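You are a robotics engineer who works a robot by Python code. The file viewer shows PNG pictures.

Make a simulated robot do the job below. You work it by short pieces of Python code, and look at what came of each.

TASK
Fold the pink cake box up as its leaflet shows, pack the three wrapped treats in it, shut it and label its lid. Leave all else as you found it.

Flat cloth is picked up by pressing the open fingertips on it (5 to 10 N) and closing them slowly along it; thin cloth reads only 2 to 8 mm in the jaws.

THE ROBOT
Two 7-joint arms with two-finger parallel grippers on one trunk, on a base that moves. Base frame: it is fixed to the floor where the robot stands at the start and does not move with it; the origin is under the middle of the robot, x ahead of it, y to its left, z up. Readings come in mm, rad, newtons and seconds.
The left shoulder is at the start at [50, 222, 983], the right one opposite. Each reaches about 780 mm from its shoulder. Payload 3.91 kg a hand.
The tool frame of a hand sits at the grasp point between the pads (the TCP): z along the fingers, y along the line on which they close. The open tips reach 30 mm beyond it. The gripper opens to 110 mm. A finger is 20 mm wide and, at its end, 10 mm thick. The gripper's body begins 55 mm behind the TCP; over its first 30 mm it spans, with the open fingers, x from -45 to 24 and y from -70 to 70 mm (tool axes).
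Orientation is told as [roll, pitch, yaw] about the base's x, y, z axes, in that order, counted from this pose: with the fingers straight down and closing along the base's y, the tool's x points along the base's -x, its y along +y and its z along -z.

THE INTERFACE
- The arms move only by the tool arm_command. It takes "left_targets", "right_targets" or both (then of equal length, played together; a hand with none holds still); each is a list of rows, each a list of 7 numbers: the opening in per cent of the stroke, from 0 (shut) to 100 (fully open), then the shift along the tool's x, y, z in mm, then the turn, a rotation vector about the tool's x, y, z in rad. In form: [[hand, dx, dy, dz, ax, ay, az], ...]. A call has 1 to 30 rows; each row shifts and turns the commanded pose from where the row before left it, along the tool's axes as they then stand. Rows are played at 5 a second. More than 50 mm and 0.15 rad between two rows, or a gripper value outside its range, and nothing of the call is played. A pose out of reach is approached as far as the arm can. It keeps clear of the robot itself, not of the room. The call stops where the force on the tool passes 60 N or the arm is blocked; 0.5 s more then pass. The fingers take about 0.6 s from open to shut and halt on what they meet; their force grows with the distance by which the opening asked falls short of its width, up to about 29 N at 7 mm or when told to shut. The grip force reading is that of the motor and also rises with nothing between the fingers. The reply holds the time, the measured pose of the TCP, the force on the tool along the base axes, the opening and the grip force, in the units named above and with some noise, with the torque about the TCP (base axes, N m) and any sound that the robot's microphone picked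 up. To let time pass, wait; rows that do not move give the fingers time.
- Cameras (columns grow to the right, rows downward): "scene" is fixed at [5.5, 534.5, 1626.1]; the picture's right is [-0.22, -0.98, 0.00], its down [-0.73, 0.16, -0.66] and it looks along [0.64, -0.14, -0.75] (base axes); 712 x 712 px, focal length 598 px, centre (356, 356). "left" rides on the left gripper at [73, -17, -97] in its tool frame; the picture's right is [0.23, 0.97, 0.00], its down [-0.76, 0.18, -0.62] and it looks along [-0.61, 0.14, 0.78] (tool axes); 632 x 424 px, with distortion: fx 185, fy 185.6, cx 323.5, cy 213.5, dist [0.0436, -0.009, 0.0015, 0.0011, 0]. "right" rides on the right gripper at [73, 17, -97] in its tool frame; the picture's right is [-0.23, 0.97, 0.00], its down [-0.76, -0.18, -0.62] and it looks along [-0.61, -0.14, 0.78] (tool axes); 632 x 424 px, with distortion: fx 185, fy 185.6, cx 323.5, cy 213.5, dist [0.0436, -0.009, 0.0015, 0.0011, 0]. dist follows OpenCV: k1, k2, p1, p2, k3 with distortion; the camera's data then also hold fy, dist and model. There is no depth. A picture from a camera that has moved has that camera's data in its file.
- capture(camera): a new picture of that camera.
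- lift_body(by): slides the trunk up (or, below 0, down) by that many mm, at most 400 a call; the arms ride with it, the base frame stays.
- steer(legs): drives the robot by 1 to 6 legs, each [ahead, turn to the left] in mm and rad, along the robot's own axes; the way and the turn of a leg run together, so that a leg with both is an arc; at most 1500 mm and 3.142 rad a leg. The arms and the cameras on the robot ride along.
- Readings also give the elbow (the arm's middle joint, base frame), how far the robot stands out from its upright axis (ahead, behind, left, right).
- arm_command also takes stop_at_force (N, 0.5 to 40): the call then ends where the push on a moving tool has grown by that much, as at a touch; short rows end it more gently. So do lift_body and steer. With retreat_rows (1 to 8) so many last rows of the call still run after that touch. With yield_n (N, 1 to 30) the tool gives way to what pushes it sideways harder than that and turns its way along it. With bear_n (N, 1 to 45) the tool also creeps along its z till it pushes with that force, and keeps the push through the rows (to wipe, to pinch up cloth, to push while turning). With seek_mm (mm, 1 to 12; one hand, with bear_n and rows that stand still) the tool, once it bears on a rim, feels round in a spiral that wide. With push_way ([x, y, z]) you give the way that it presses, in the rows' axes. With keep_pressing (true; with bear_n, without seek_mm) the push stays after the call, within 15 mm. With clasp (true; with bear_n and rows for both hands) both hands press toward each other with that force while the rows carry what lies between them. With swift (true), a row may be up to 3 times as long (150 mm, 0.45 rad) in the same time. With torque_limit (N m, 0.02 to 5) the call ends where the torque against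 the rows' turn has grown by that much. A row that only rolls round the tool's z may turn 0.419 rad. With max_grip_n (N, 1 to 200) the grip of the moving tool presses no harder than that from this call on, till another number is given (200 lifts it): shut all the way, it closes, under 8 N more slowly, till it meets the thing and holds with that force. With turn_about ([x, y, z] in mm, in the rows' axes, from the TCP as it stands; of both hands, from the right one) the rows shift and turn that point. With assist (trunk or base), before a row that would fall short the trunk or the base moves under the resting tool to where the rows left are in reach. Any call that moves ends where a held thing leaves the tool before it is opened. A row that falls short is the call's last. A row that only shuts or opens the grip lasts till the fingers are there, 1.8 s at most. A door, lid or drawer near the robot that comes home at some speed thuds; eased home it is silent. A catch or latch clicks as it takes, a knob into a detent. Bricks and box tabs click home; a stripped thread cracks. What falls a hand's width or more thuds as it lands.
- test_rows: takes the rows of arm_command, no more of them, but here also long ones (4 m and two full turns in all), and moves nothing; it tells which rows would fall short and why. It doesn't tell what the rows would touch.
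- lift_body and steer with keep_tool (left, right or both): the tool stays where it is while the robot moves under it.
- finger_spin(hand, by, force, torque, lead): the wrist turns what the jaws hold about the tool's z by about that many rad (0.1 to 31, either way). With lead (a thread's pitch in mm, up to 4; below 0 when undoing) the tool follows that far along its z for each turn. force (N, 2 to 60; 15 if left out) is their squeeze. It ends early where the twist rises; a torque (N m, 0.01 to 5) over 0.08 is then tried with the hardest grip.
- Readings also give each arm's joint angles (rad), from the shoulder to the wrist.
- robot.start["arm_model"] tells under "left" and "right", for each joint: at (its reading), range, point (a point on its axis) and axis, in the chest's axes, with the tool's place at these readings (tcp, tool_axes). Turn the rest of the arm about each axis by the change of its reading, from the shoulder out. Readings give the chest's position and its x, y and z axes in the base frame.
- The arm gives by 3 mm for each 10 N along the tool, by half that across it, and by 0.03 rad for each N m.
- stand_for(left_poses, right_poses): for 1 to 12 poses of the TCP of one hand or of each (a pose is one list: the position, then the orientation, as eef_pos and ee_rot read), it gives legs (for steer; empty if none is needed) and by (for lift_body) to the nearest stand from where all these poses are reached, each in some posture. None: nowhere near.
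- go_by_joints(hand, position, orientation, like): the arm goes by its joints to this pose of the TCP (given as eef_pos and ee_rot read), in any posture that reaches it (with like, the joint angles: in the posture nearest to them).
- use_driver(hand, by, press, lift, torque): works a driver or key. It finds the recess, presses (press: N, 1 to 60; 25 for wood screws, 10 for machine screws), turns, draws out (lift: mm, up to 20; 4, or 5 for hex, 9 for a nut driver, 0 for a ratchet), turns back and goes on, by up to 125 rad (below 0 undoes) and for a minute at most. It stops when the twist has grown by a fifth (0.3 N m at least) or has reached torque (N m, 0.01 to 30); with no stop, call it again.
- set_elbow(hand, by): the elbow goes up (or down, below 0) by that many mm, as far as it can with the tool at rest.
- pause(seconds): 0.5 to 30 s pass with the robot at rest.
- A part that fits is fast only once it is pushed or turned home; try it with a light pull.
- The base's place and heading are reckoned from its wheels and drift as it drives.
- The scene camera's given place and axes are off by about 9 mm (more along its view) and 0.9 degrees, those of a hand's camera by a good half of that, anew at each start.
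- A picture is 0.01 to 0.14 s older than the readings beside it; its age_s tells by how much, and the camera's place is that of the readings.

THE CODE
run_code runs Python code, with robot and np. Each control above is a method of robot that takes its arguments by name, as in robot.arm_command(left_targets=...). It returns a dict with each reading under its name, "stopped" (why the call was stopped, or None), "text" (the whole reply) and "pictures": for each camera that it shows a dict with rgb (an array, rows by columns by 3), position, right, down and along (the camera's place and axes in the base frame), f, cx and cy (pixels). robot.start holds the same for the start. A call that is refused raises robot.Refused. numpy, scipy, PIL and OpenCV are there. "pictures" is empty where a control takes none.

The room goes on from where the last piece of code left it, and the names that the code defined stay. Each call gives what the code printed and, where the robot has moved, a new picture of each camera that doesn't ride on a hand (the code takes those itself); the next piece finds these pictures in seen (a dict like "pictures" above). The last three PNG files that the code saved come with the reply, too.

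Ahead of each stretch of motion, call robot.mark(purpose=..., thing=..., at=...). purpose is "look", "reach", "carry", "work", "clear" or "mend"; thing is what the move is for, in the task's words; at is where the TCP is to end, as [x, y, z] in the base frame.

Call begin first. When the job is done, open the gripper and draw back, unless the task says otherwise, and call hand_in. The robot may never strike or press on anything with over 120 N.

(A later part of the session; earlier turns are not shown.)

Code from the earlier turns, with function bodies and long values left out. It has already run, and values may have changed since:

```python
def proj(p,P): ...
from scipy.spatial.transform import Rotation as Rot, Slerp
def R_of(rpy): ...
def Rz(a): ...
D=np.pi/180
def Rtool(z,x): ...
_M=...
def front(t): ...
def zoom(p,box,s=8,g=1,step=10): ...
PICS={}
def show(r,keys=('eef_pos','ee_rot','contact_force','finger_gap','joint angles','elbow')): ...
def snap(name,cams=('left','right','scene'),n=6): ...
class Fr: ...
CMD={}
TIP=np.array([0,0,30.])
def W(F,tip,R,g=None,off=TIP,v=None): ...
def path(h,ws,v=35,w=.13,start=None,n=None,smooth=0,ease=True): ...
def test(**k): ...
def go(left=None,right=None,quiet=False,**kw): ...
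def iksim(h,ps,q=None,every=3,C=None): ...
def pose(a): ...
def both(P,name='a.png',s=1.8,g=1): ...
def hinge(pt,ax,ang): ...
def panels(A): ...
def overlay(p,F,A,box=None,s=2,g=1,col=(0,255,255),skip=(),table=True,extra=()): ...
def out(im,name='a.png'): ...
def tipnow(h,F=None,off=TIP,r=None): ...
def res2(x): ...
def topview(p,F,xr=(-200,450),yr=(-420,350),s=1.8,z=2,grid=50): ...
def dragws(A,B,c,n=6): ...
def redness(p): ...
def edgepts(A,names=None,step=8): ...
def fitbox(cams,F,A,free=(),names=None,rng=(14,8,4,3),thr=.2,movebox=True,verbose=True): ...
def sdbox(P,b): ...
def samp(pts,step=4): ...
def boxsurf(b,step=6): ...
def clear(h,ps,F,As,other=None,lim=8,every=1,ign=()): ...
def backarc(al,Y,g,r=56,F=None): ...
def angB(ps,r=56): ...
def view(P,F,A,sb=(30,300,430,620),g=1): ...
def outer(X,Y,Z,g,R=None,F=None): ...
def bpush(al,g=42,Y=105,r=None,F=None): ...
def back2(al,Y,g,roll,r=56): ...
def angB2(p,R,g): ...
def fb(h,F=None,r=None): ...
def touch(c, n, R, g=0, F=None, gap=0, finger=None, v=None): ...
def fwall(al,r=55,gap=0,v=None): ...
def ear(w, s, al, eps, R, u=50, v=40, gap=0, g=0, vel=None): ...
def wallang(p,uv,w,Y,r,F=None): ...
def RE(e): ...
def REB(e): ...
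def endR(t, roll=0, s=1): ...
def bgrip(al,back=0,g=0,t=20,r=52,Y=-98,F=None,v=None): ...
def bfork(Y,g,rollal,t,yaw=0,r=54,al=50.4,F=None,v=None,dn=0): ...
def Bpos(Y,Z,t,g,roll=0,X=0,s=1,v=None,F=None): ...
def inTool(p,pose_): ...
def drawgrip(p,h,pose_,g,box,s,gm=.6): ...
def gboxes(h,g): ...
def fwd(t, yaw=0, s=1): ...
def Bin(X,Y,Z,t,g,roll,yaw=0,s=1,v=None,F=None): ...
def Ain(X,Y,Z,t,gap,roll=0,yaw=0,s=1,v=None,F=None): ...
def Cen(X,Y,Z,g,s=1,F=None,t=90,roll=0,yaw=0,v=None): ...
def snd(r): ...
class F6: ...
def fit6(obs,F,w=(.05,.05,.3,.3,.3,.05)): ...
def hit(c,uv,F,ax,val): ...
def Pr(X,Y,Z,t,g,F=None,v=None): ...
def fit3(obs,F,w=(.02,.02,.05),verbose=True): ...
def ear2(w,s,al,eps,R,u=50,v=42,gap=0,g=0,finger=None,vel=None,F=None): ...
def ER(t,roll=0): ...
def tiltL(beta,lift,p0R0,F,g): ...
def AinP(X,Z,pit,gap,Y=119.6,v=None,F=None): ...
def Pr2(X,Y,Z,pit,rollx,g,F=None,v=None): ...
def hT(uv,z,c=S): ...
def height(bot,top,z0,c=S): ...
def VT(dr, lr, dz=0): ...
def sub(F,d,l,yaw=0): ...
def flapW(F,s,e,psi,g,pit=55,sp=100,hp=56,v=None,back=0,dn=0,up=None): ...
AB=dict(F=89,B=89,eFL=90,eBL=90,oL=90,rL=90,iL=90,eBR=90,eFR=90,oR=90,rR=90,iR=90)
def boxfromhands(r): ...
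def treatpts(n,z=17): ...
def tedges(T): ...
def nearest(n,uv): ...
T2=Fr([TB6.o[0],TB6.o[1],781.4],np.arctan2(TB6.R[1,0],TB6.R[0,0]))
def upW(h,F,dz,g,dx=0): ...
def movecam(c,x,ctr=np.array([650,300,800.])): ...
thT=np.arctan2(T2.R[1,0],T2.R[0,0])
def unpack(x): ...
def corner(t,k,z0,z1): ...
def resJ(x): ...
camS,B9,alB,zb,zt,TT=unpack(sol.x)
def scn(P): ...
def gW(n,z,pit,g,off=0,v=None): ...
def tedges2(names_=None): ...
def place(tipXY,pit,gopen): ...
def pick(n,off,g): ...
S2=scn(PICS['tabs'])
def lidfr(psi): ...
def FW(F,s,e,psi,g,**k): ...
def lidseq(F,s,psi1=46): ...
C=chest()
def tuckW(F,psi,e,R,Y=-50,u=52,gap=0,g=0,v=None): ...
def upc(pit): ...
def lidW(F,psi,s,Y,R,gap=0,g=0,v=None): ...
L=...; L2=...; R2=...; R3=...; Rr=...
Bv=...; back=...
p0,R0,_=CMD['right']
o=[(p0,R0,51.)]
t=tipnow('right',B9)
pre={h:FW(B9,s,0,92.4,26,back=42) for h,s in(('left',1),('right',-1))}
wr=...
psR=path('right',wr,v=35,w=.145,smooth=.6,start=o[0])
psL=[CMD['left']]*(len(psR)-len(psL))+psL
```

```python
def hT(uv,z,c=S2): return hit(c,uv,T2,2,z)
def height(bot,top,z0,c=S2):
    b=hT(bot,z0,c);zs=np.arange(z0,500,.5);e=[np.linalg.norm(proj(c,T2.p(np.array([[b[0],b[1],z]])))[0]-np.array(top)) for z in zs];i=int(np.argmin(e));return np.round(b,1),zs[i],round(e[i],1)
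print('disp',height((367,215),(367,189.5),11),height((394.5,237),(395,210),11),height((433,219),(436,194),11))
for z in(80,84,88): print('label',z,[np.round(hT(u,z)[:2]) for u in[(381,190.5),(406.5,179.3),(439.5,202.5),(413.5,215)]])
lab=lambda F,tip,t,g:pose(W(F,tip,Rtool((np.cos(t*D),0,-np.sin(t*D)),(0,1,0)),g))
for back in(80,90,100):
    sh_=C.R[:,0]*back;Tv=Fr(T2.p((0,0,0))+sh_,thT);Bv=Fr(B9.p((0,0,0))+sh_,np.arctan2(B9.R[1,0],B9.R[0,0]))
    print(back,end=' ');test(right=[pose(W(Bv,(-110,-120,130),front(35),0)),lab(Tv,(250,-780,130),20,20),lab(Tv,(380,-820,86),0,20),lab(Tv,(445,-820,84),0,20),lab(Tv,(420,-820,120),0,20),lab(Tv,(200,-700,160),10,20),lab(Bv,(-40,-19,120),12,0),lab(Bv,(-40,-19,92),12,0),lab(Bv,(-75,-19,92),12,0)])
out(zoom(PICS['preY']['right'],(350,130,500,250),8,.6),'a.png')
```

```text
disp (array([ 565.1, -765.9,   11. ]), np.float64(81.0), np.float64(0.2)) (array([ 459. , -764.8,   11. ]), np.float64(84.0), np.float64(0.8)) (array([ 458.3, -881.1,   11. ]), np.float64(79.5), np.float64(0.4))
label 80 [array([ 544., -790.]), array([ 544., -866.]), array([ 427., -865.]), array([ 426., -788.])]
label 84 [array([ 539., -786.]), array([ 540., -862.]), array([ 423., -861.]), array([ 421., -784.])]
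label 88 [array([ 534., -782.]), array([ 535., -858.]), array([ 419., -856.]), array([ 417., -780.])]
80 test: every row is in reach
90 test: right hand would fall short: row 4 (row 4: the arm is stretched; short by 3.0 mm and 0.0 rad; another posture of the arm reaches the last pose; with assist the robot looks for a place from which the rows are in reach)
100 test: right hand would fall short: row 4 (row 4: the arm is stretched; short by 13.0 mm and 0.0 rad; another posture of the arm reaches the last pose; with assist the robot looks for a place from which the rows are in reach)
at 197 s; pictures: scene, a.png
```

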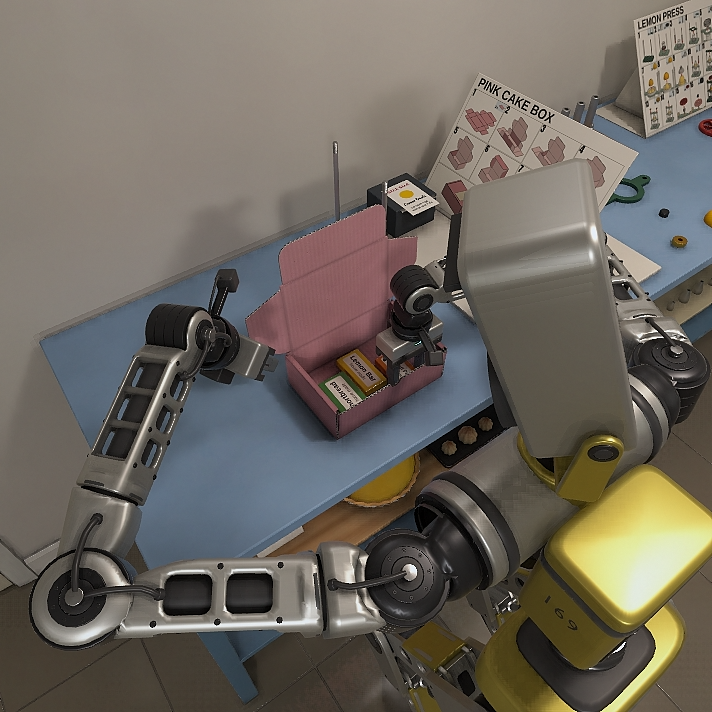

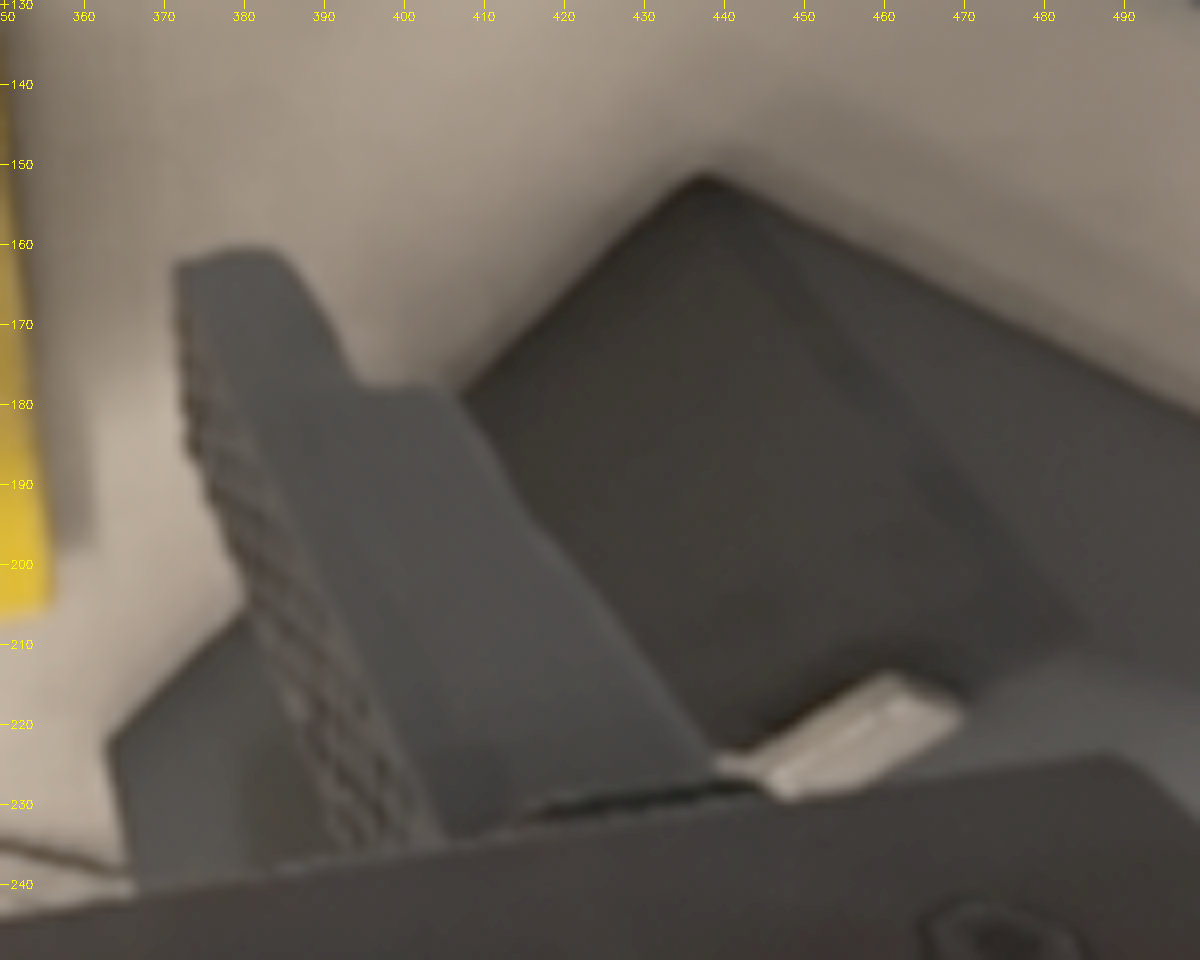

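```python
robot.mark(purpose='clear',thing='orange wrapped treat (Candied Peel)',at=list(map(float,psR[3][0])))
r=go(right=o,quiet=True,max_grip_n=200)
robot.mark(purpose='reach',thing='dust flaps of the lid',at=list(map(float,pose(FW(B9,-1,0,92.4,0))[0])))
r=go(left=psL,right=psR);print(snd(r))
P=snap('preFlap');AB['B']=87.6
out(np.vstack([overlay(P[c],B9,AB,(0,0,632,300),2.2,1,table=False) for c in('left','right')]),'a.png');out(overlay(scn(P),B9,AB,(200,170,480,450),4.5,table=False),'b.png')
```

```text
right measured-commanded [ 0.  -0.1 -0.1] 0.0
t 201.7 stopped: None
  left eef_pos=[699.8, 587.1, 1002.5] ee_rot=[0.05, 0.615, 2.01] contact_force=[-0.3, 0.1, -0.1] finger_gap=29.2 joint angles=[1.738, 0.712, -1.426, 1.213, -0.993, 1.553, -0.969] elbow=[386.9, 699.1, 1076.8]
  right eef_pos=[864.1, 211.0, 1001.2] ee_rot=[0.056, -0.612, 1.948] contact_force=[0.8, -0.1, 0.1] finger_gap=28.4 joint angles=[1.571, 0.754, -1.105, 1.127, 1.963, -1.766, -1.037] elbow=[705.5, -49.7, 1043.8]
   left joints allow a turn about the tool's z of [2.094, -4.363]
   right joints allow a turn about the tool's z of [4.189, -1.92]
   robot x, y, heading [284.0, 216.6, 0.412]
   stands out [590.0, 293.0, 466.0, 481.0]
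   chest position [284.7, 217.1, 1033.7]
   stops so far 1, the hardest at 62 N
   left measured-commanded [-0.8  1.2 -0.3] 0.005
   right measured-commanded [ 1.6 -0.8 -1.6] 0.004
[]
at 202 s; pictures: scene, a.png, b.png
```

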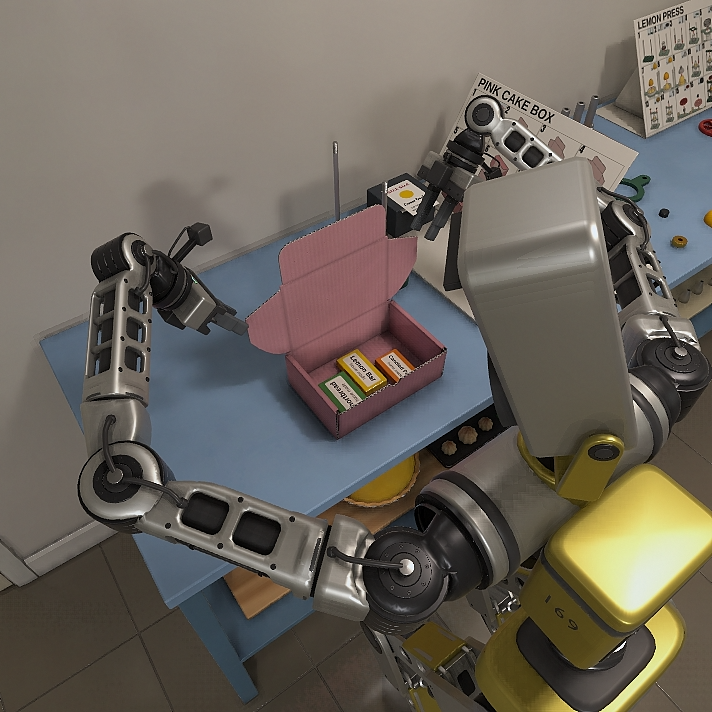

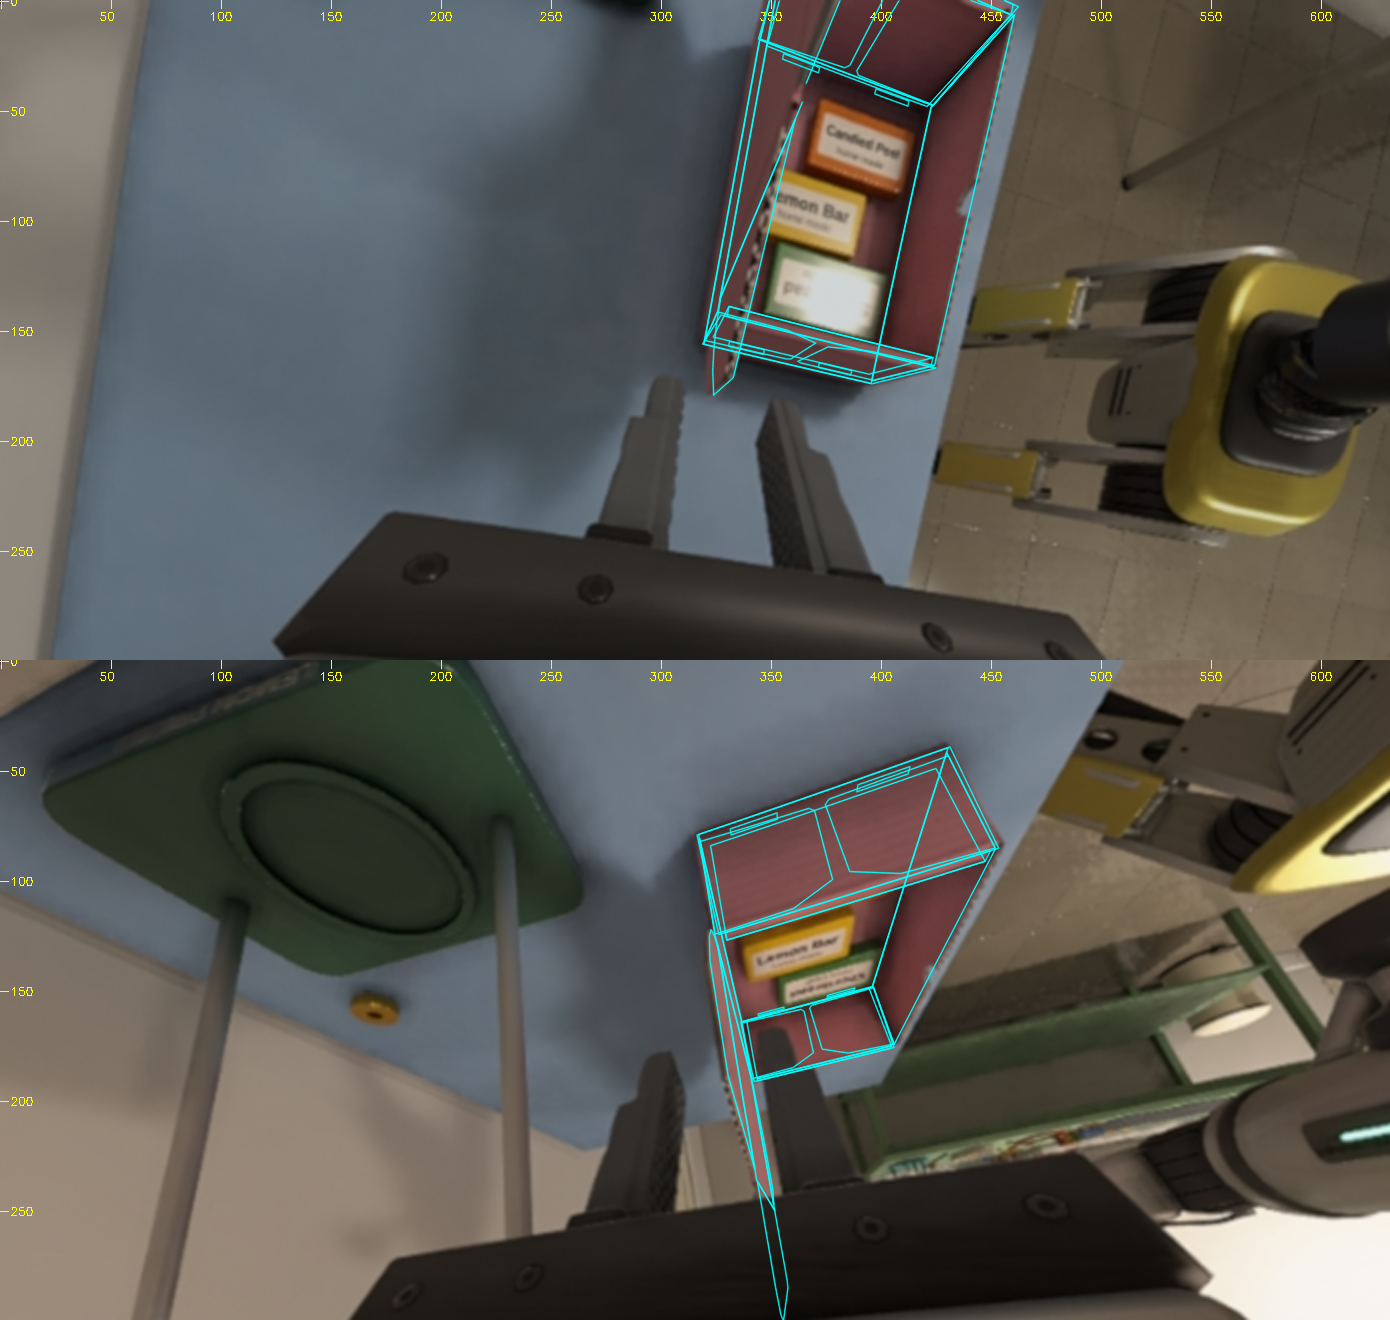

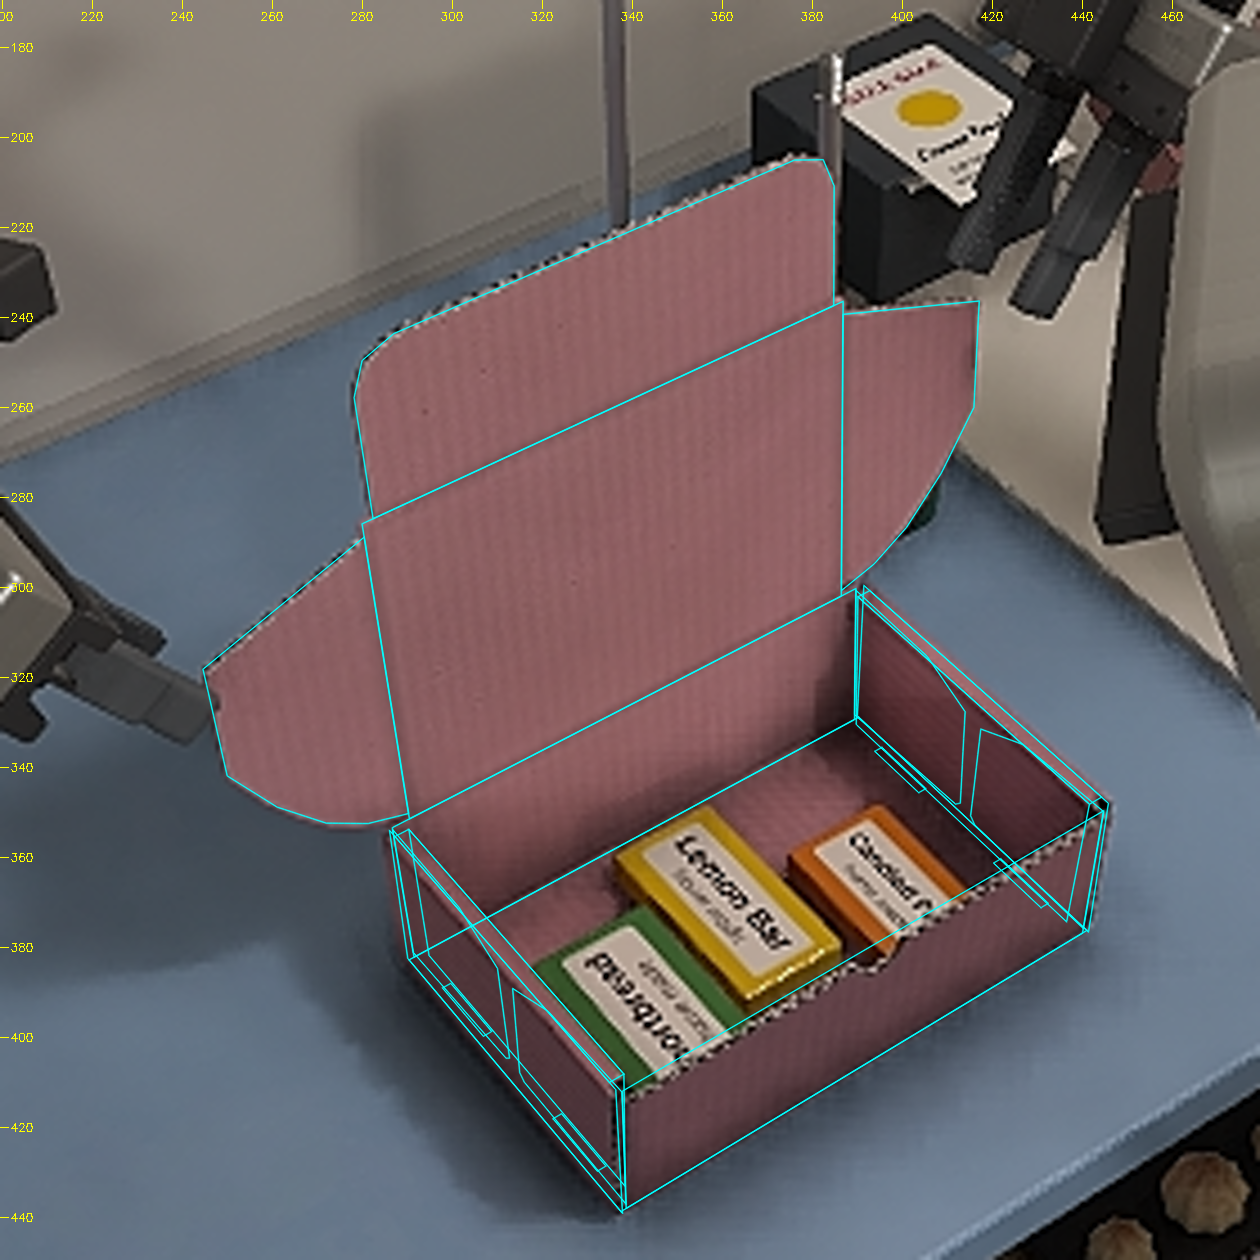

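```python
def FW(F,s,e,psi,g,**k): return flapW(F,s,e,psi,g,sp=85,hp=56,dn=-1.15,**k)
HS=(('left',1),('right',-1))
a={h:path(h,[FW(B9,s,0,92.4,22)],n=4) for h,s in HS}
r=go(left=a['left'],right=a['right'],quiet=True);print(r['stopped'],fb('left',B9),fb('right',B9))
r=go(left=[CMD['left'][:2]+(0.,)],right=[CMD['right'][:2]+(0.,)],quiet=True);print(r['left_finger_gap'],r['right_finger_gap'],fb('left',B9),fb('right',B9))
es_=np.interp(np.arange(1,17),[0,1,15,16],[0,3,92,95])
y={h:[pose(FW(B9,s,e,92.4,0)) for e in es_] for h,s in HS}
test(left=y['left'],right=y['right'])
if 1.5<r['left_finger_gap']<4 and 1.5<r['right_finger_gap']<4:
    robot.mark(purpose='work',thing='dust flaps of the lid',at=list(map(float,y['right'][-1][0])))
    r=go(left=y['left'],right=y['right']);print(snd(r),fb('left',B9),fb('right',B9))
P=snap('flapsIn');A=dict(AB,dL=95,dR=95)
out(np.vstack([overlay(P[c],B9,A,(0,0,632,300),2.2,1,table=False) for c in('left','right')]),'a.png');out(overlay(scn(P),B9,A,(200,170,480,450),4.5,table=False),'b.png')
```

```text
left measured-commanded [ 0.4 -0.4 -0.1] 0.005
   right measured-commanded [-0.5 -0.2  0.4] 0.002
None (array([ 0.2, -1.2, -0.3]), array([ 0.02, -0.01, -0.01])) (array([-0.2, -0. ,  0.6]), array([ 0.01, -0.02, -0.01]))
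   left measured-commanded [ 0.2 -0.3  0.3] 0.005
   right measured-commanded [-0.4 -0.2  0.2] 0.005
2.5 2.3 (array([-0.5,  0.1, -1.3]), array([ 0.02,  0.07, -0.01])) (array([-0. , -0.9,  0.5]), array([ 0.04, -0.01,  0.01]))
test: every row is in reach
t 207.6 stopped: None
  left eef_pos=[674.3, 462.5, 972.0] ee_rot=[-0.004, 0.571, -2.644] contact_force=[-0.4, -0.1, 0.6] finger_gap=2.5 joint angles=[2.03, 0.48, -1.726, 1.967, -1.745, 1.471, 1.581] elbow=[419.8, 650.9, 1152.5]
  right eef_pos=[754.3, 276.7, 972.3] ee_rot=[-0.001, -0.568, 0.327] contact_force=[-0.7, 0.3, -1.1] finger_gap=2.3 joint angles=[1.707, 0.7, -1.363, 2.068, 1.237, -1.7, 1.388] elbow=[704.4, -30.8, 1069.6]
   left joints allow a turn about the tool's z of [4.538, -1.396]
   right joints allow a turn about the tool's z of [1.745, -4.363]
   robot x, y, heading [284.0, 216.6, 0.412]
   stands out [480.0, 293.0, 402.0, 463.0]
   chest position [284.2, 217.5, 1032.6]
   stops so far 1, the hardest at 62 N
   left measured-commanded [1.2 0.3 0.6] 0.004
   right measured-commanded [0.8 0.3 0.9] 0.006
[] (array([-0.4,  0.1,  0.6]), array([-0.06,  0.05, -0.15])) (array([-0.5,  0.6, -1.1]), array([ 0.03, -0.06,  0.12]))
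at 208 s; pictures: scene, a.png, b.png
```

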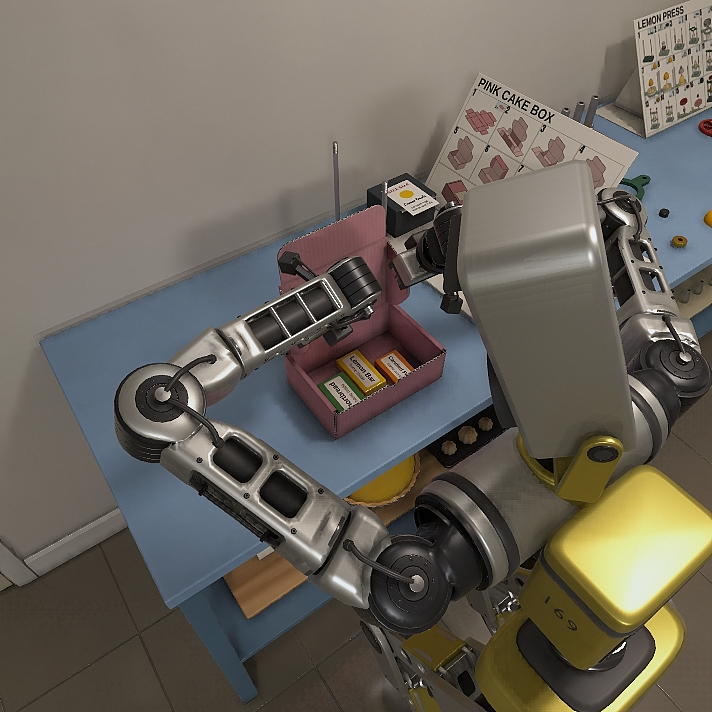

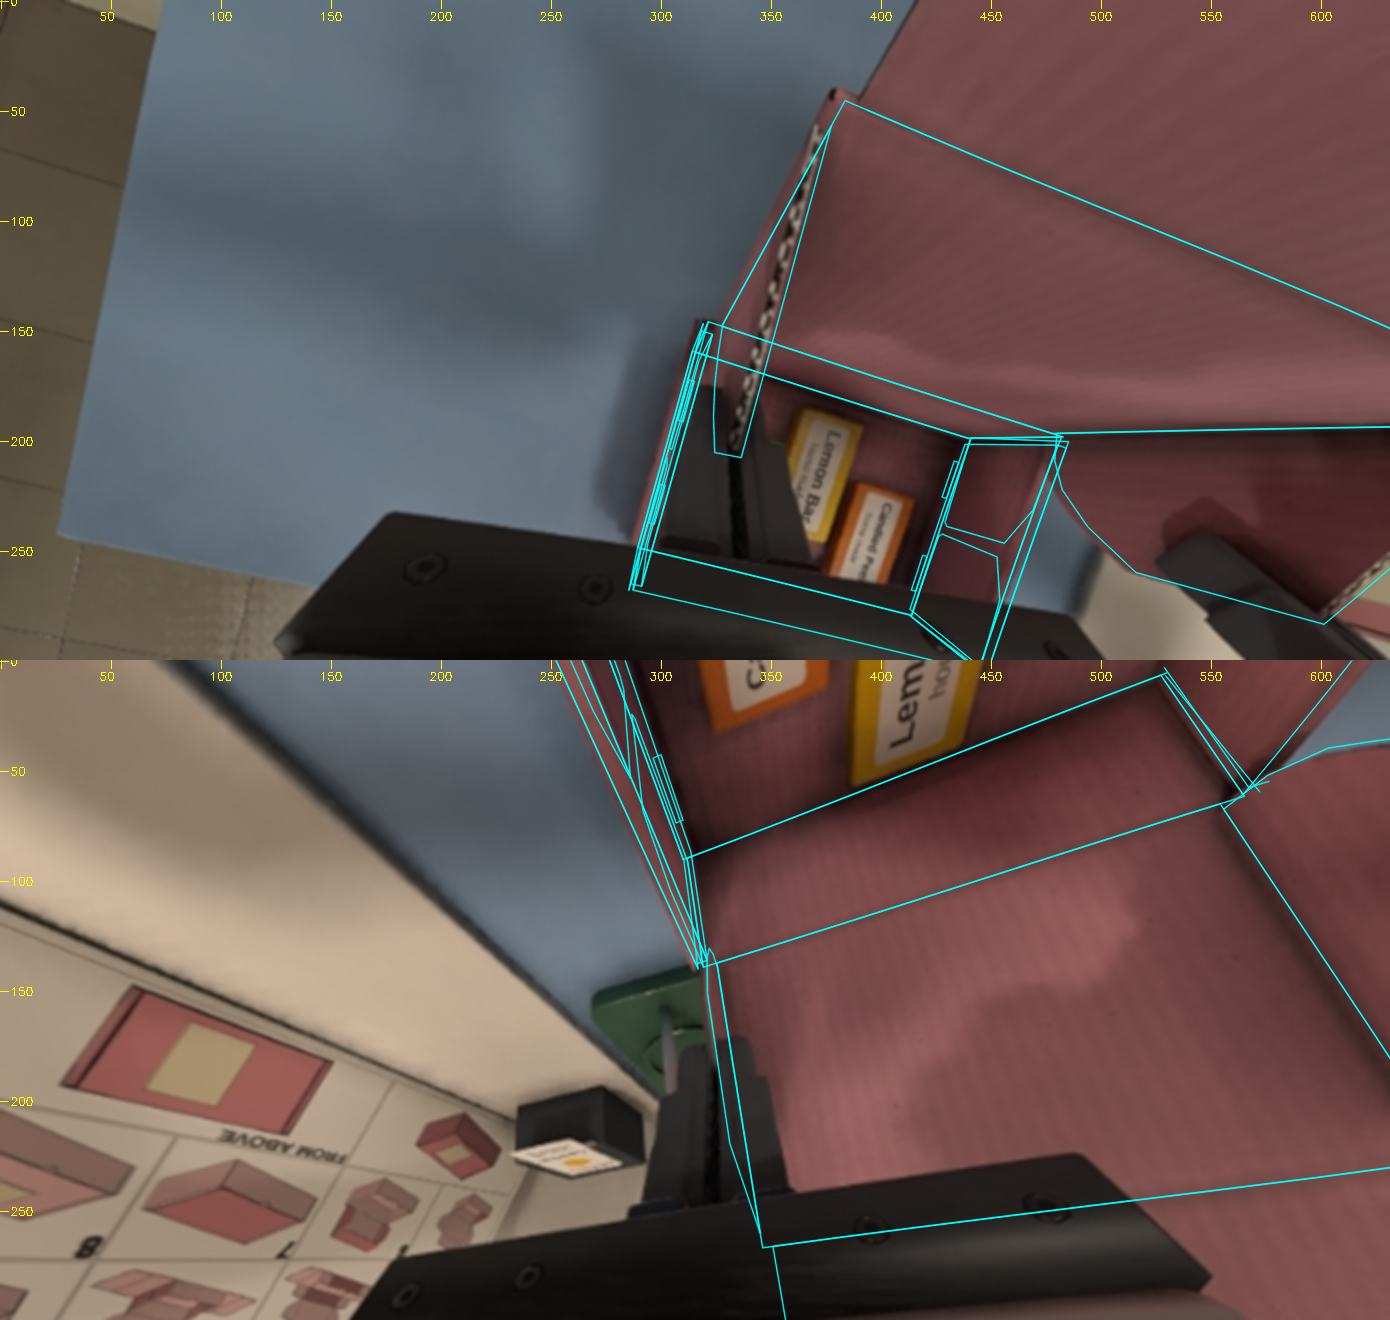

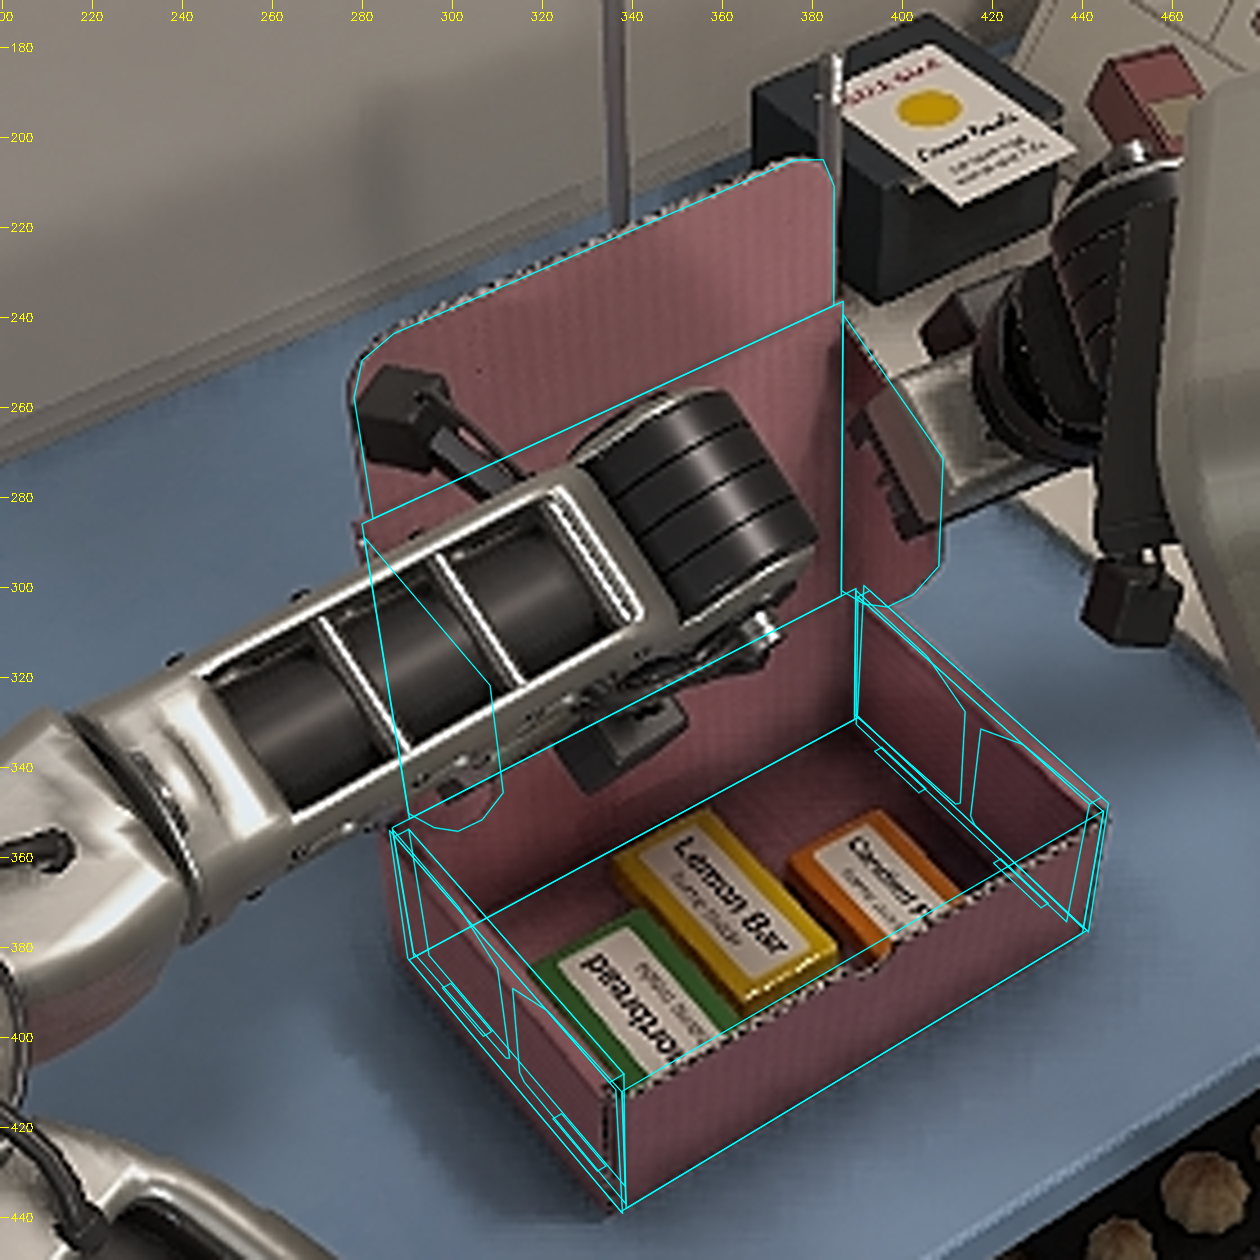

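```python
robot.mark(purpose='work',thing='lid of the cake box',at=list(map(float,pose(FW(B9,-1,95,46,0))[0])))
r=robot.steer(legs=[[-85,0]],keep_tool='both');show(r)
for h in('left','right'): print(h,np.round(B9.R.T@(r[h+'_eef_pos']-CMD[h][0]),1),round(Rot.from_matrix(R_of(r[h+'_ee_rot'])@CMD[h][1].T).magnitude(),3),fb(h,B9))
P=snap('backed');A=dict(AB,dL=95,dR=95)
out(np.vstack([overlay(P[c],B9,A,(0,0,632,300),2.2,1,table=False) for c in('left','right')]),'a.png');out(overlay(scn(P),B9,A,(200,170,480,450),4.5,table=False),'b.png')
```

```text
t 209.9 stopped: None
  left eef_pos=[674.6, 462.8, 972.2] ee_rot=[-0.005, 0.569, -2.645] contact_force=[-0.1, 0.2, -0.5] finger_gap=2.5 joint angles=[1.96, 0.398, -1.756, 1.623, -1.768, 1.377, 1.339] elbow=[364.7, 598.7, 1139.4]
  right eef_pos=[754.7, 275.8, 972.4] ee_rot=[-0.003, -0.565, 0.323] contact_force=[-0.7, -0.4, -0.1] finger_gap=2.3 joint angles=[1.677, 0.59, -1.384, 1.717, 1.166, -1.593, 1.168] elbow=[634.7, -35.3, 1066.6]
   robot x, y, heading [207.8, 183.1, 0.413]
   stands out [565.0, 293.0, 382.0, 436.0]
   chest position [207.0, 184.9, 1034.5]
   stops so far 1, the hardest at 62 N
left [ 1.6 -0.1  0.8] 0.004 (array([-0. ,  0.2, -0.5]), array([-0.06,  0.06, -0.04]))
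right [ 0.9 -1.   1. ] 0.004 (array([-0.8, -0.1, -0.1]), array([ 0.03, -0.  ,  0.1 ]))
at 210 s; pictures: scene, a.png, b.png
```

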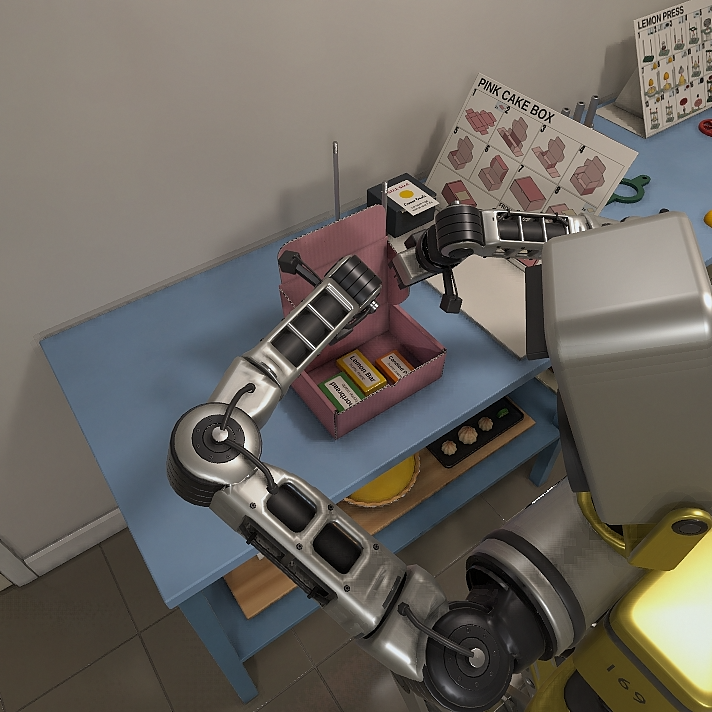

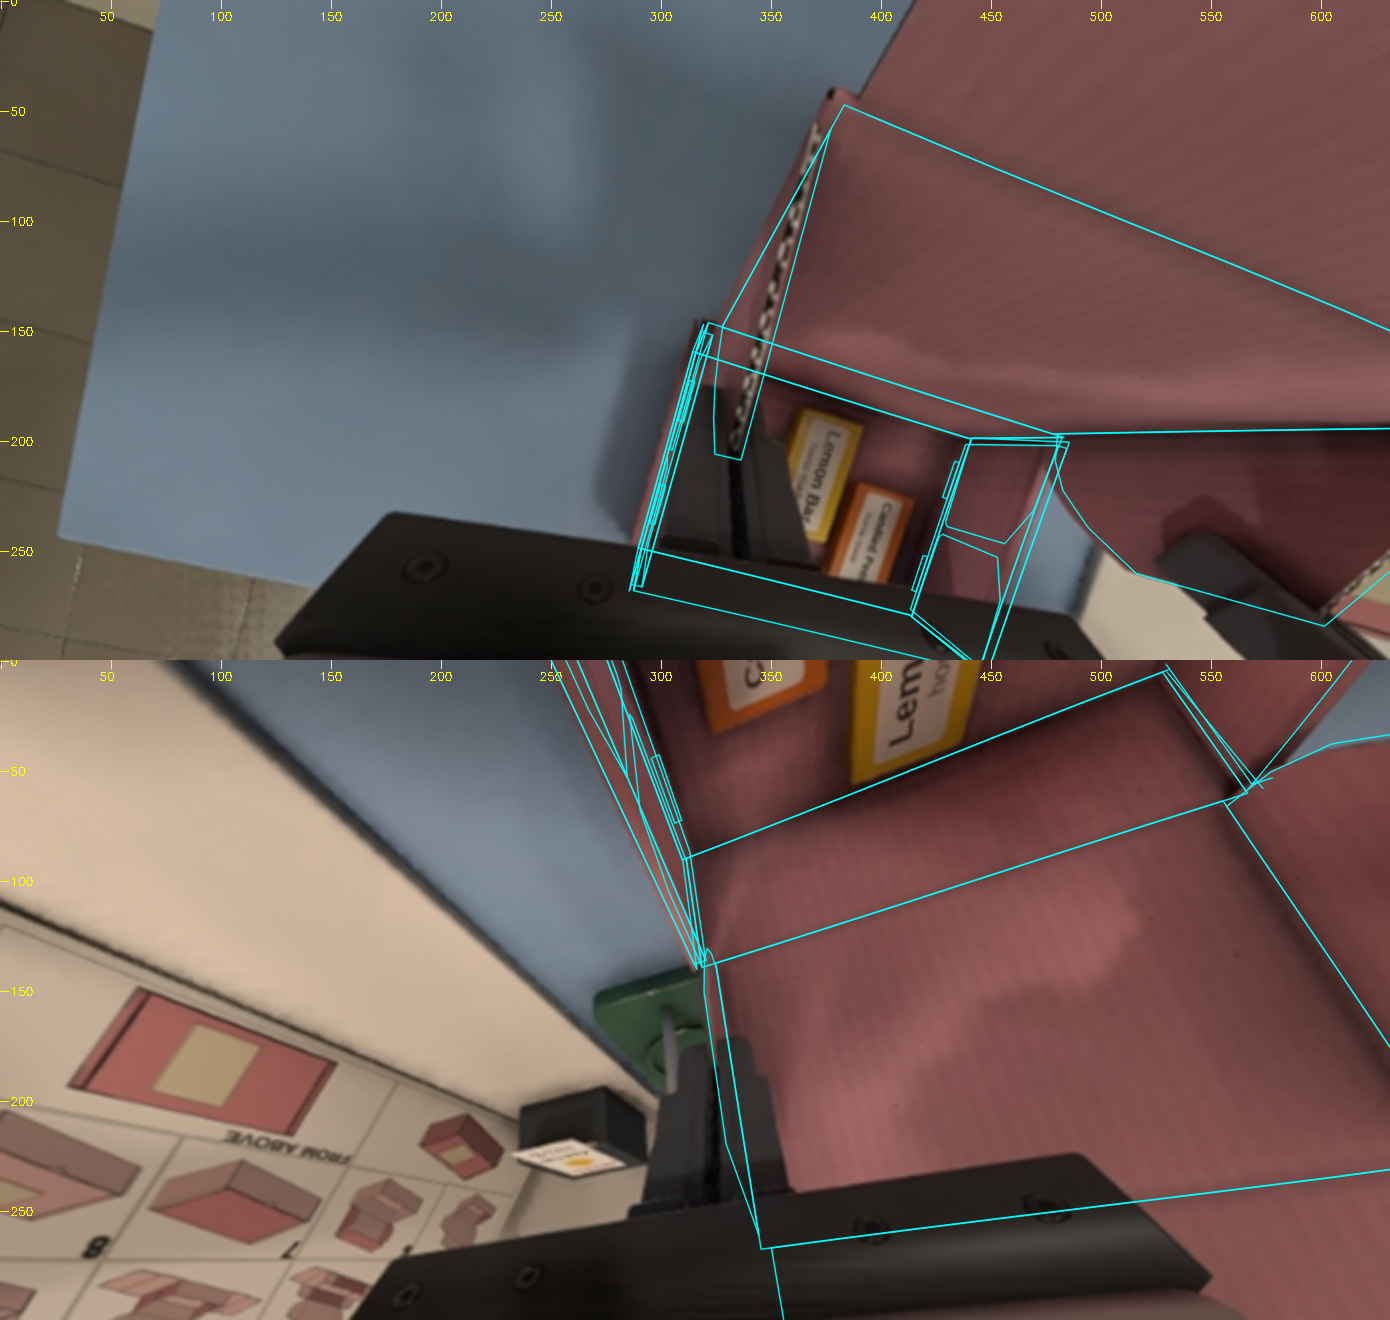

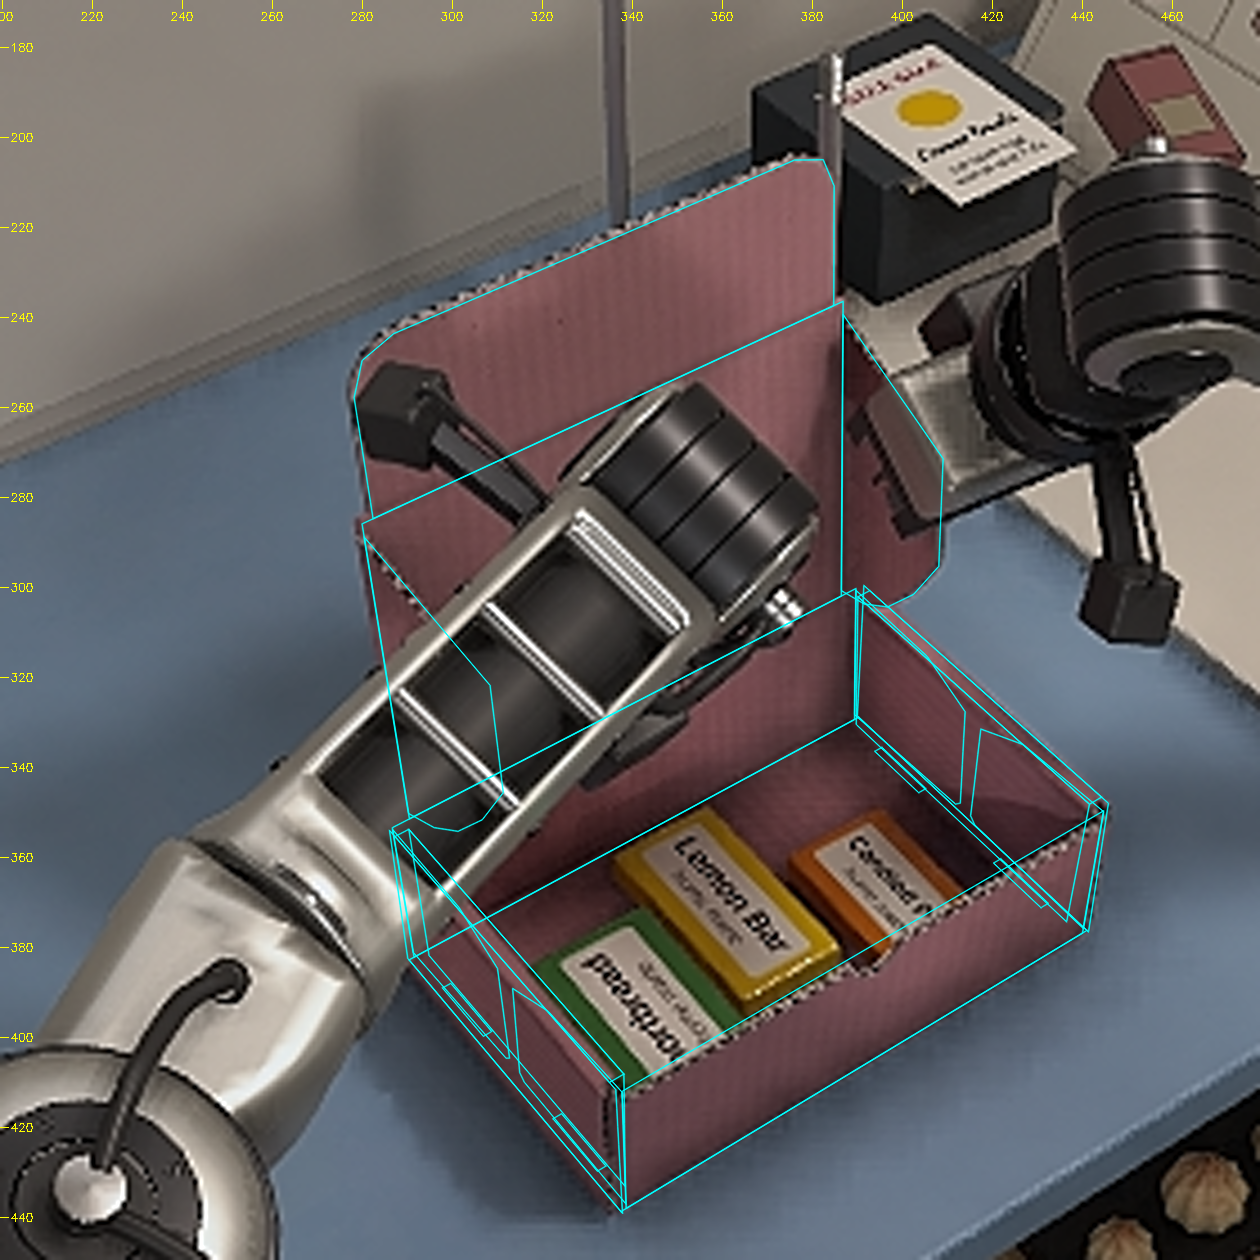

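```python
pss=np.interp(np.arange(1,11),[0,1,9,10],[92.4,90,48.5,46])
y={h:[pose(FW(B9,s,95,p_,0)) for p_ in pss] for h,s in HS}
test(left=y['left'],right=y['right'])
r=go(left=y['left'],right=y['right']);print(snd(r),fb('left',B9),fb('right',B9))
P=snap('swung');A=dict(AB,B=89.5,dL=95,dR=95,lid=44.5)
out(np.vstack([overlay(P[c],B9,A,(0,0,632,300),2.2,1,table=False) for c in('left','right')]),'a.png');out(overlay(scn(P),B9,A,(240,220,520,480),4.5,table=False),'b.png')
```

```text
test: every row is in reach
t 212.3 stopped: None
  left eef_pos=[616.4, 437.0, 888.4] ee_rot=[0.315, 1.37, -2.359] contact_force=[-0.1, -0.4, 0.5] finger_gap=2.5 joint angles=[1.885, 0.218, -2.309, 2.157, -2.875, 1.689, 2.409] elbow=[402.8, 564.6, 1112.7]
  right eef_pos=[697.1, 251.8, 888.8] ee_rot=[0.316, -1.369, 0.038] contact_force=[0.6, -1.1, 3.6] finger_gap=2.3 joint angles=[1.346, 0.731, -1.791, 2.271, -0.171, -1.609, 1.812] elbow=[622.2, -76.8, 981.8]
   left joints allow a turn about the tool's z of [5.76, -0.524]
   right joints allow a turn about the tool's z of [2.443, -5.585]
   robot x, y, heading [207.7, 183.0, 0.413]
   stands out [509.0, 293.0, 341.0, 470.0]
   chest position [206.3, 183.0, 1036.0]
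   stops so far 1, the hardest at 62 N
   left measured-commanded [ 0.7 -0.4  1.4] 0.004
   right measured-commanded [0.9 0.3 1.8] 0.003
[] (array([-0.3, -0.3,  0.5]), array([ 0.01, -0.1 , -0.1 ])) (array([ 0.1, -1.2,  3.6]), array([-0.08, -0.03, -0.06]))
at 212 s; pictures: scene, a.png, b.png
```

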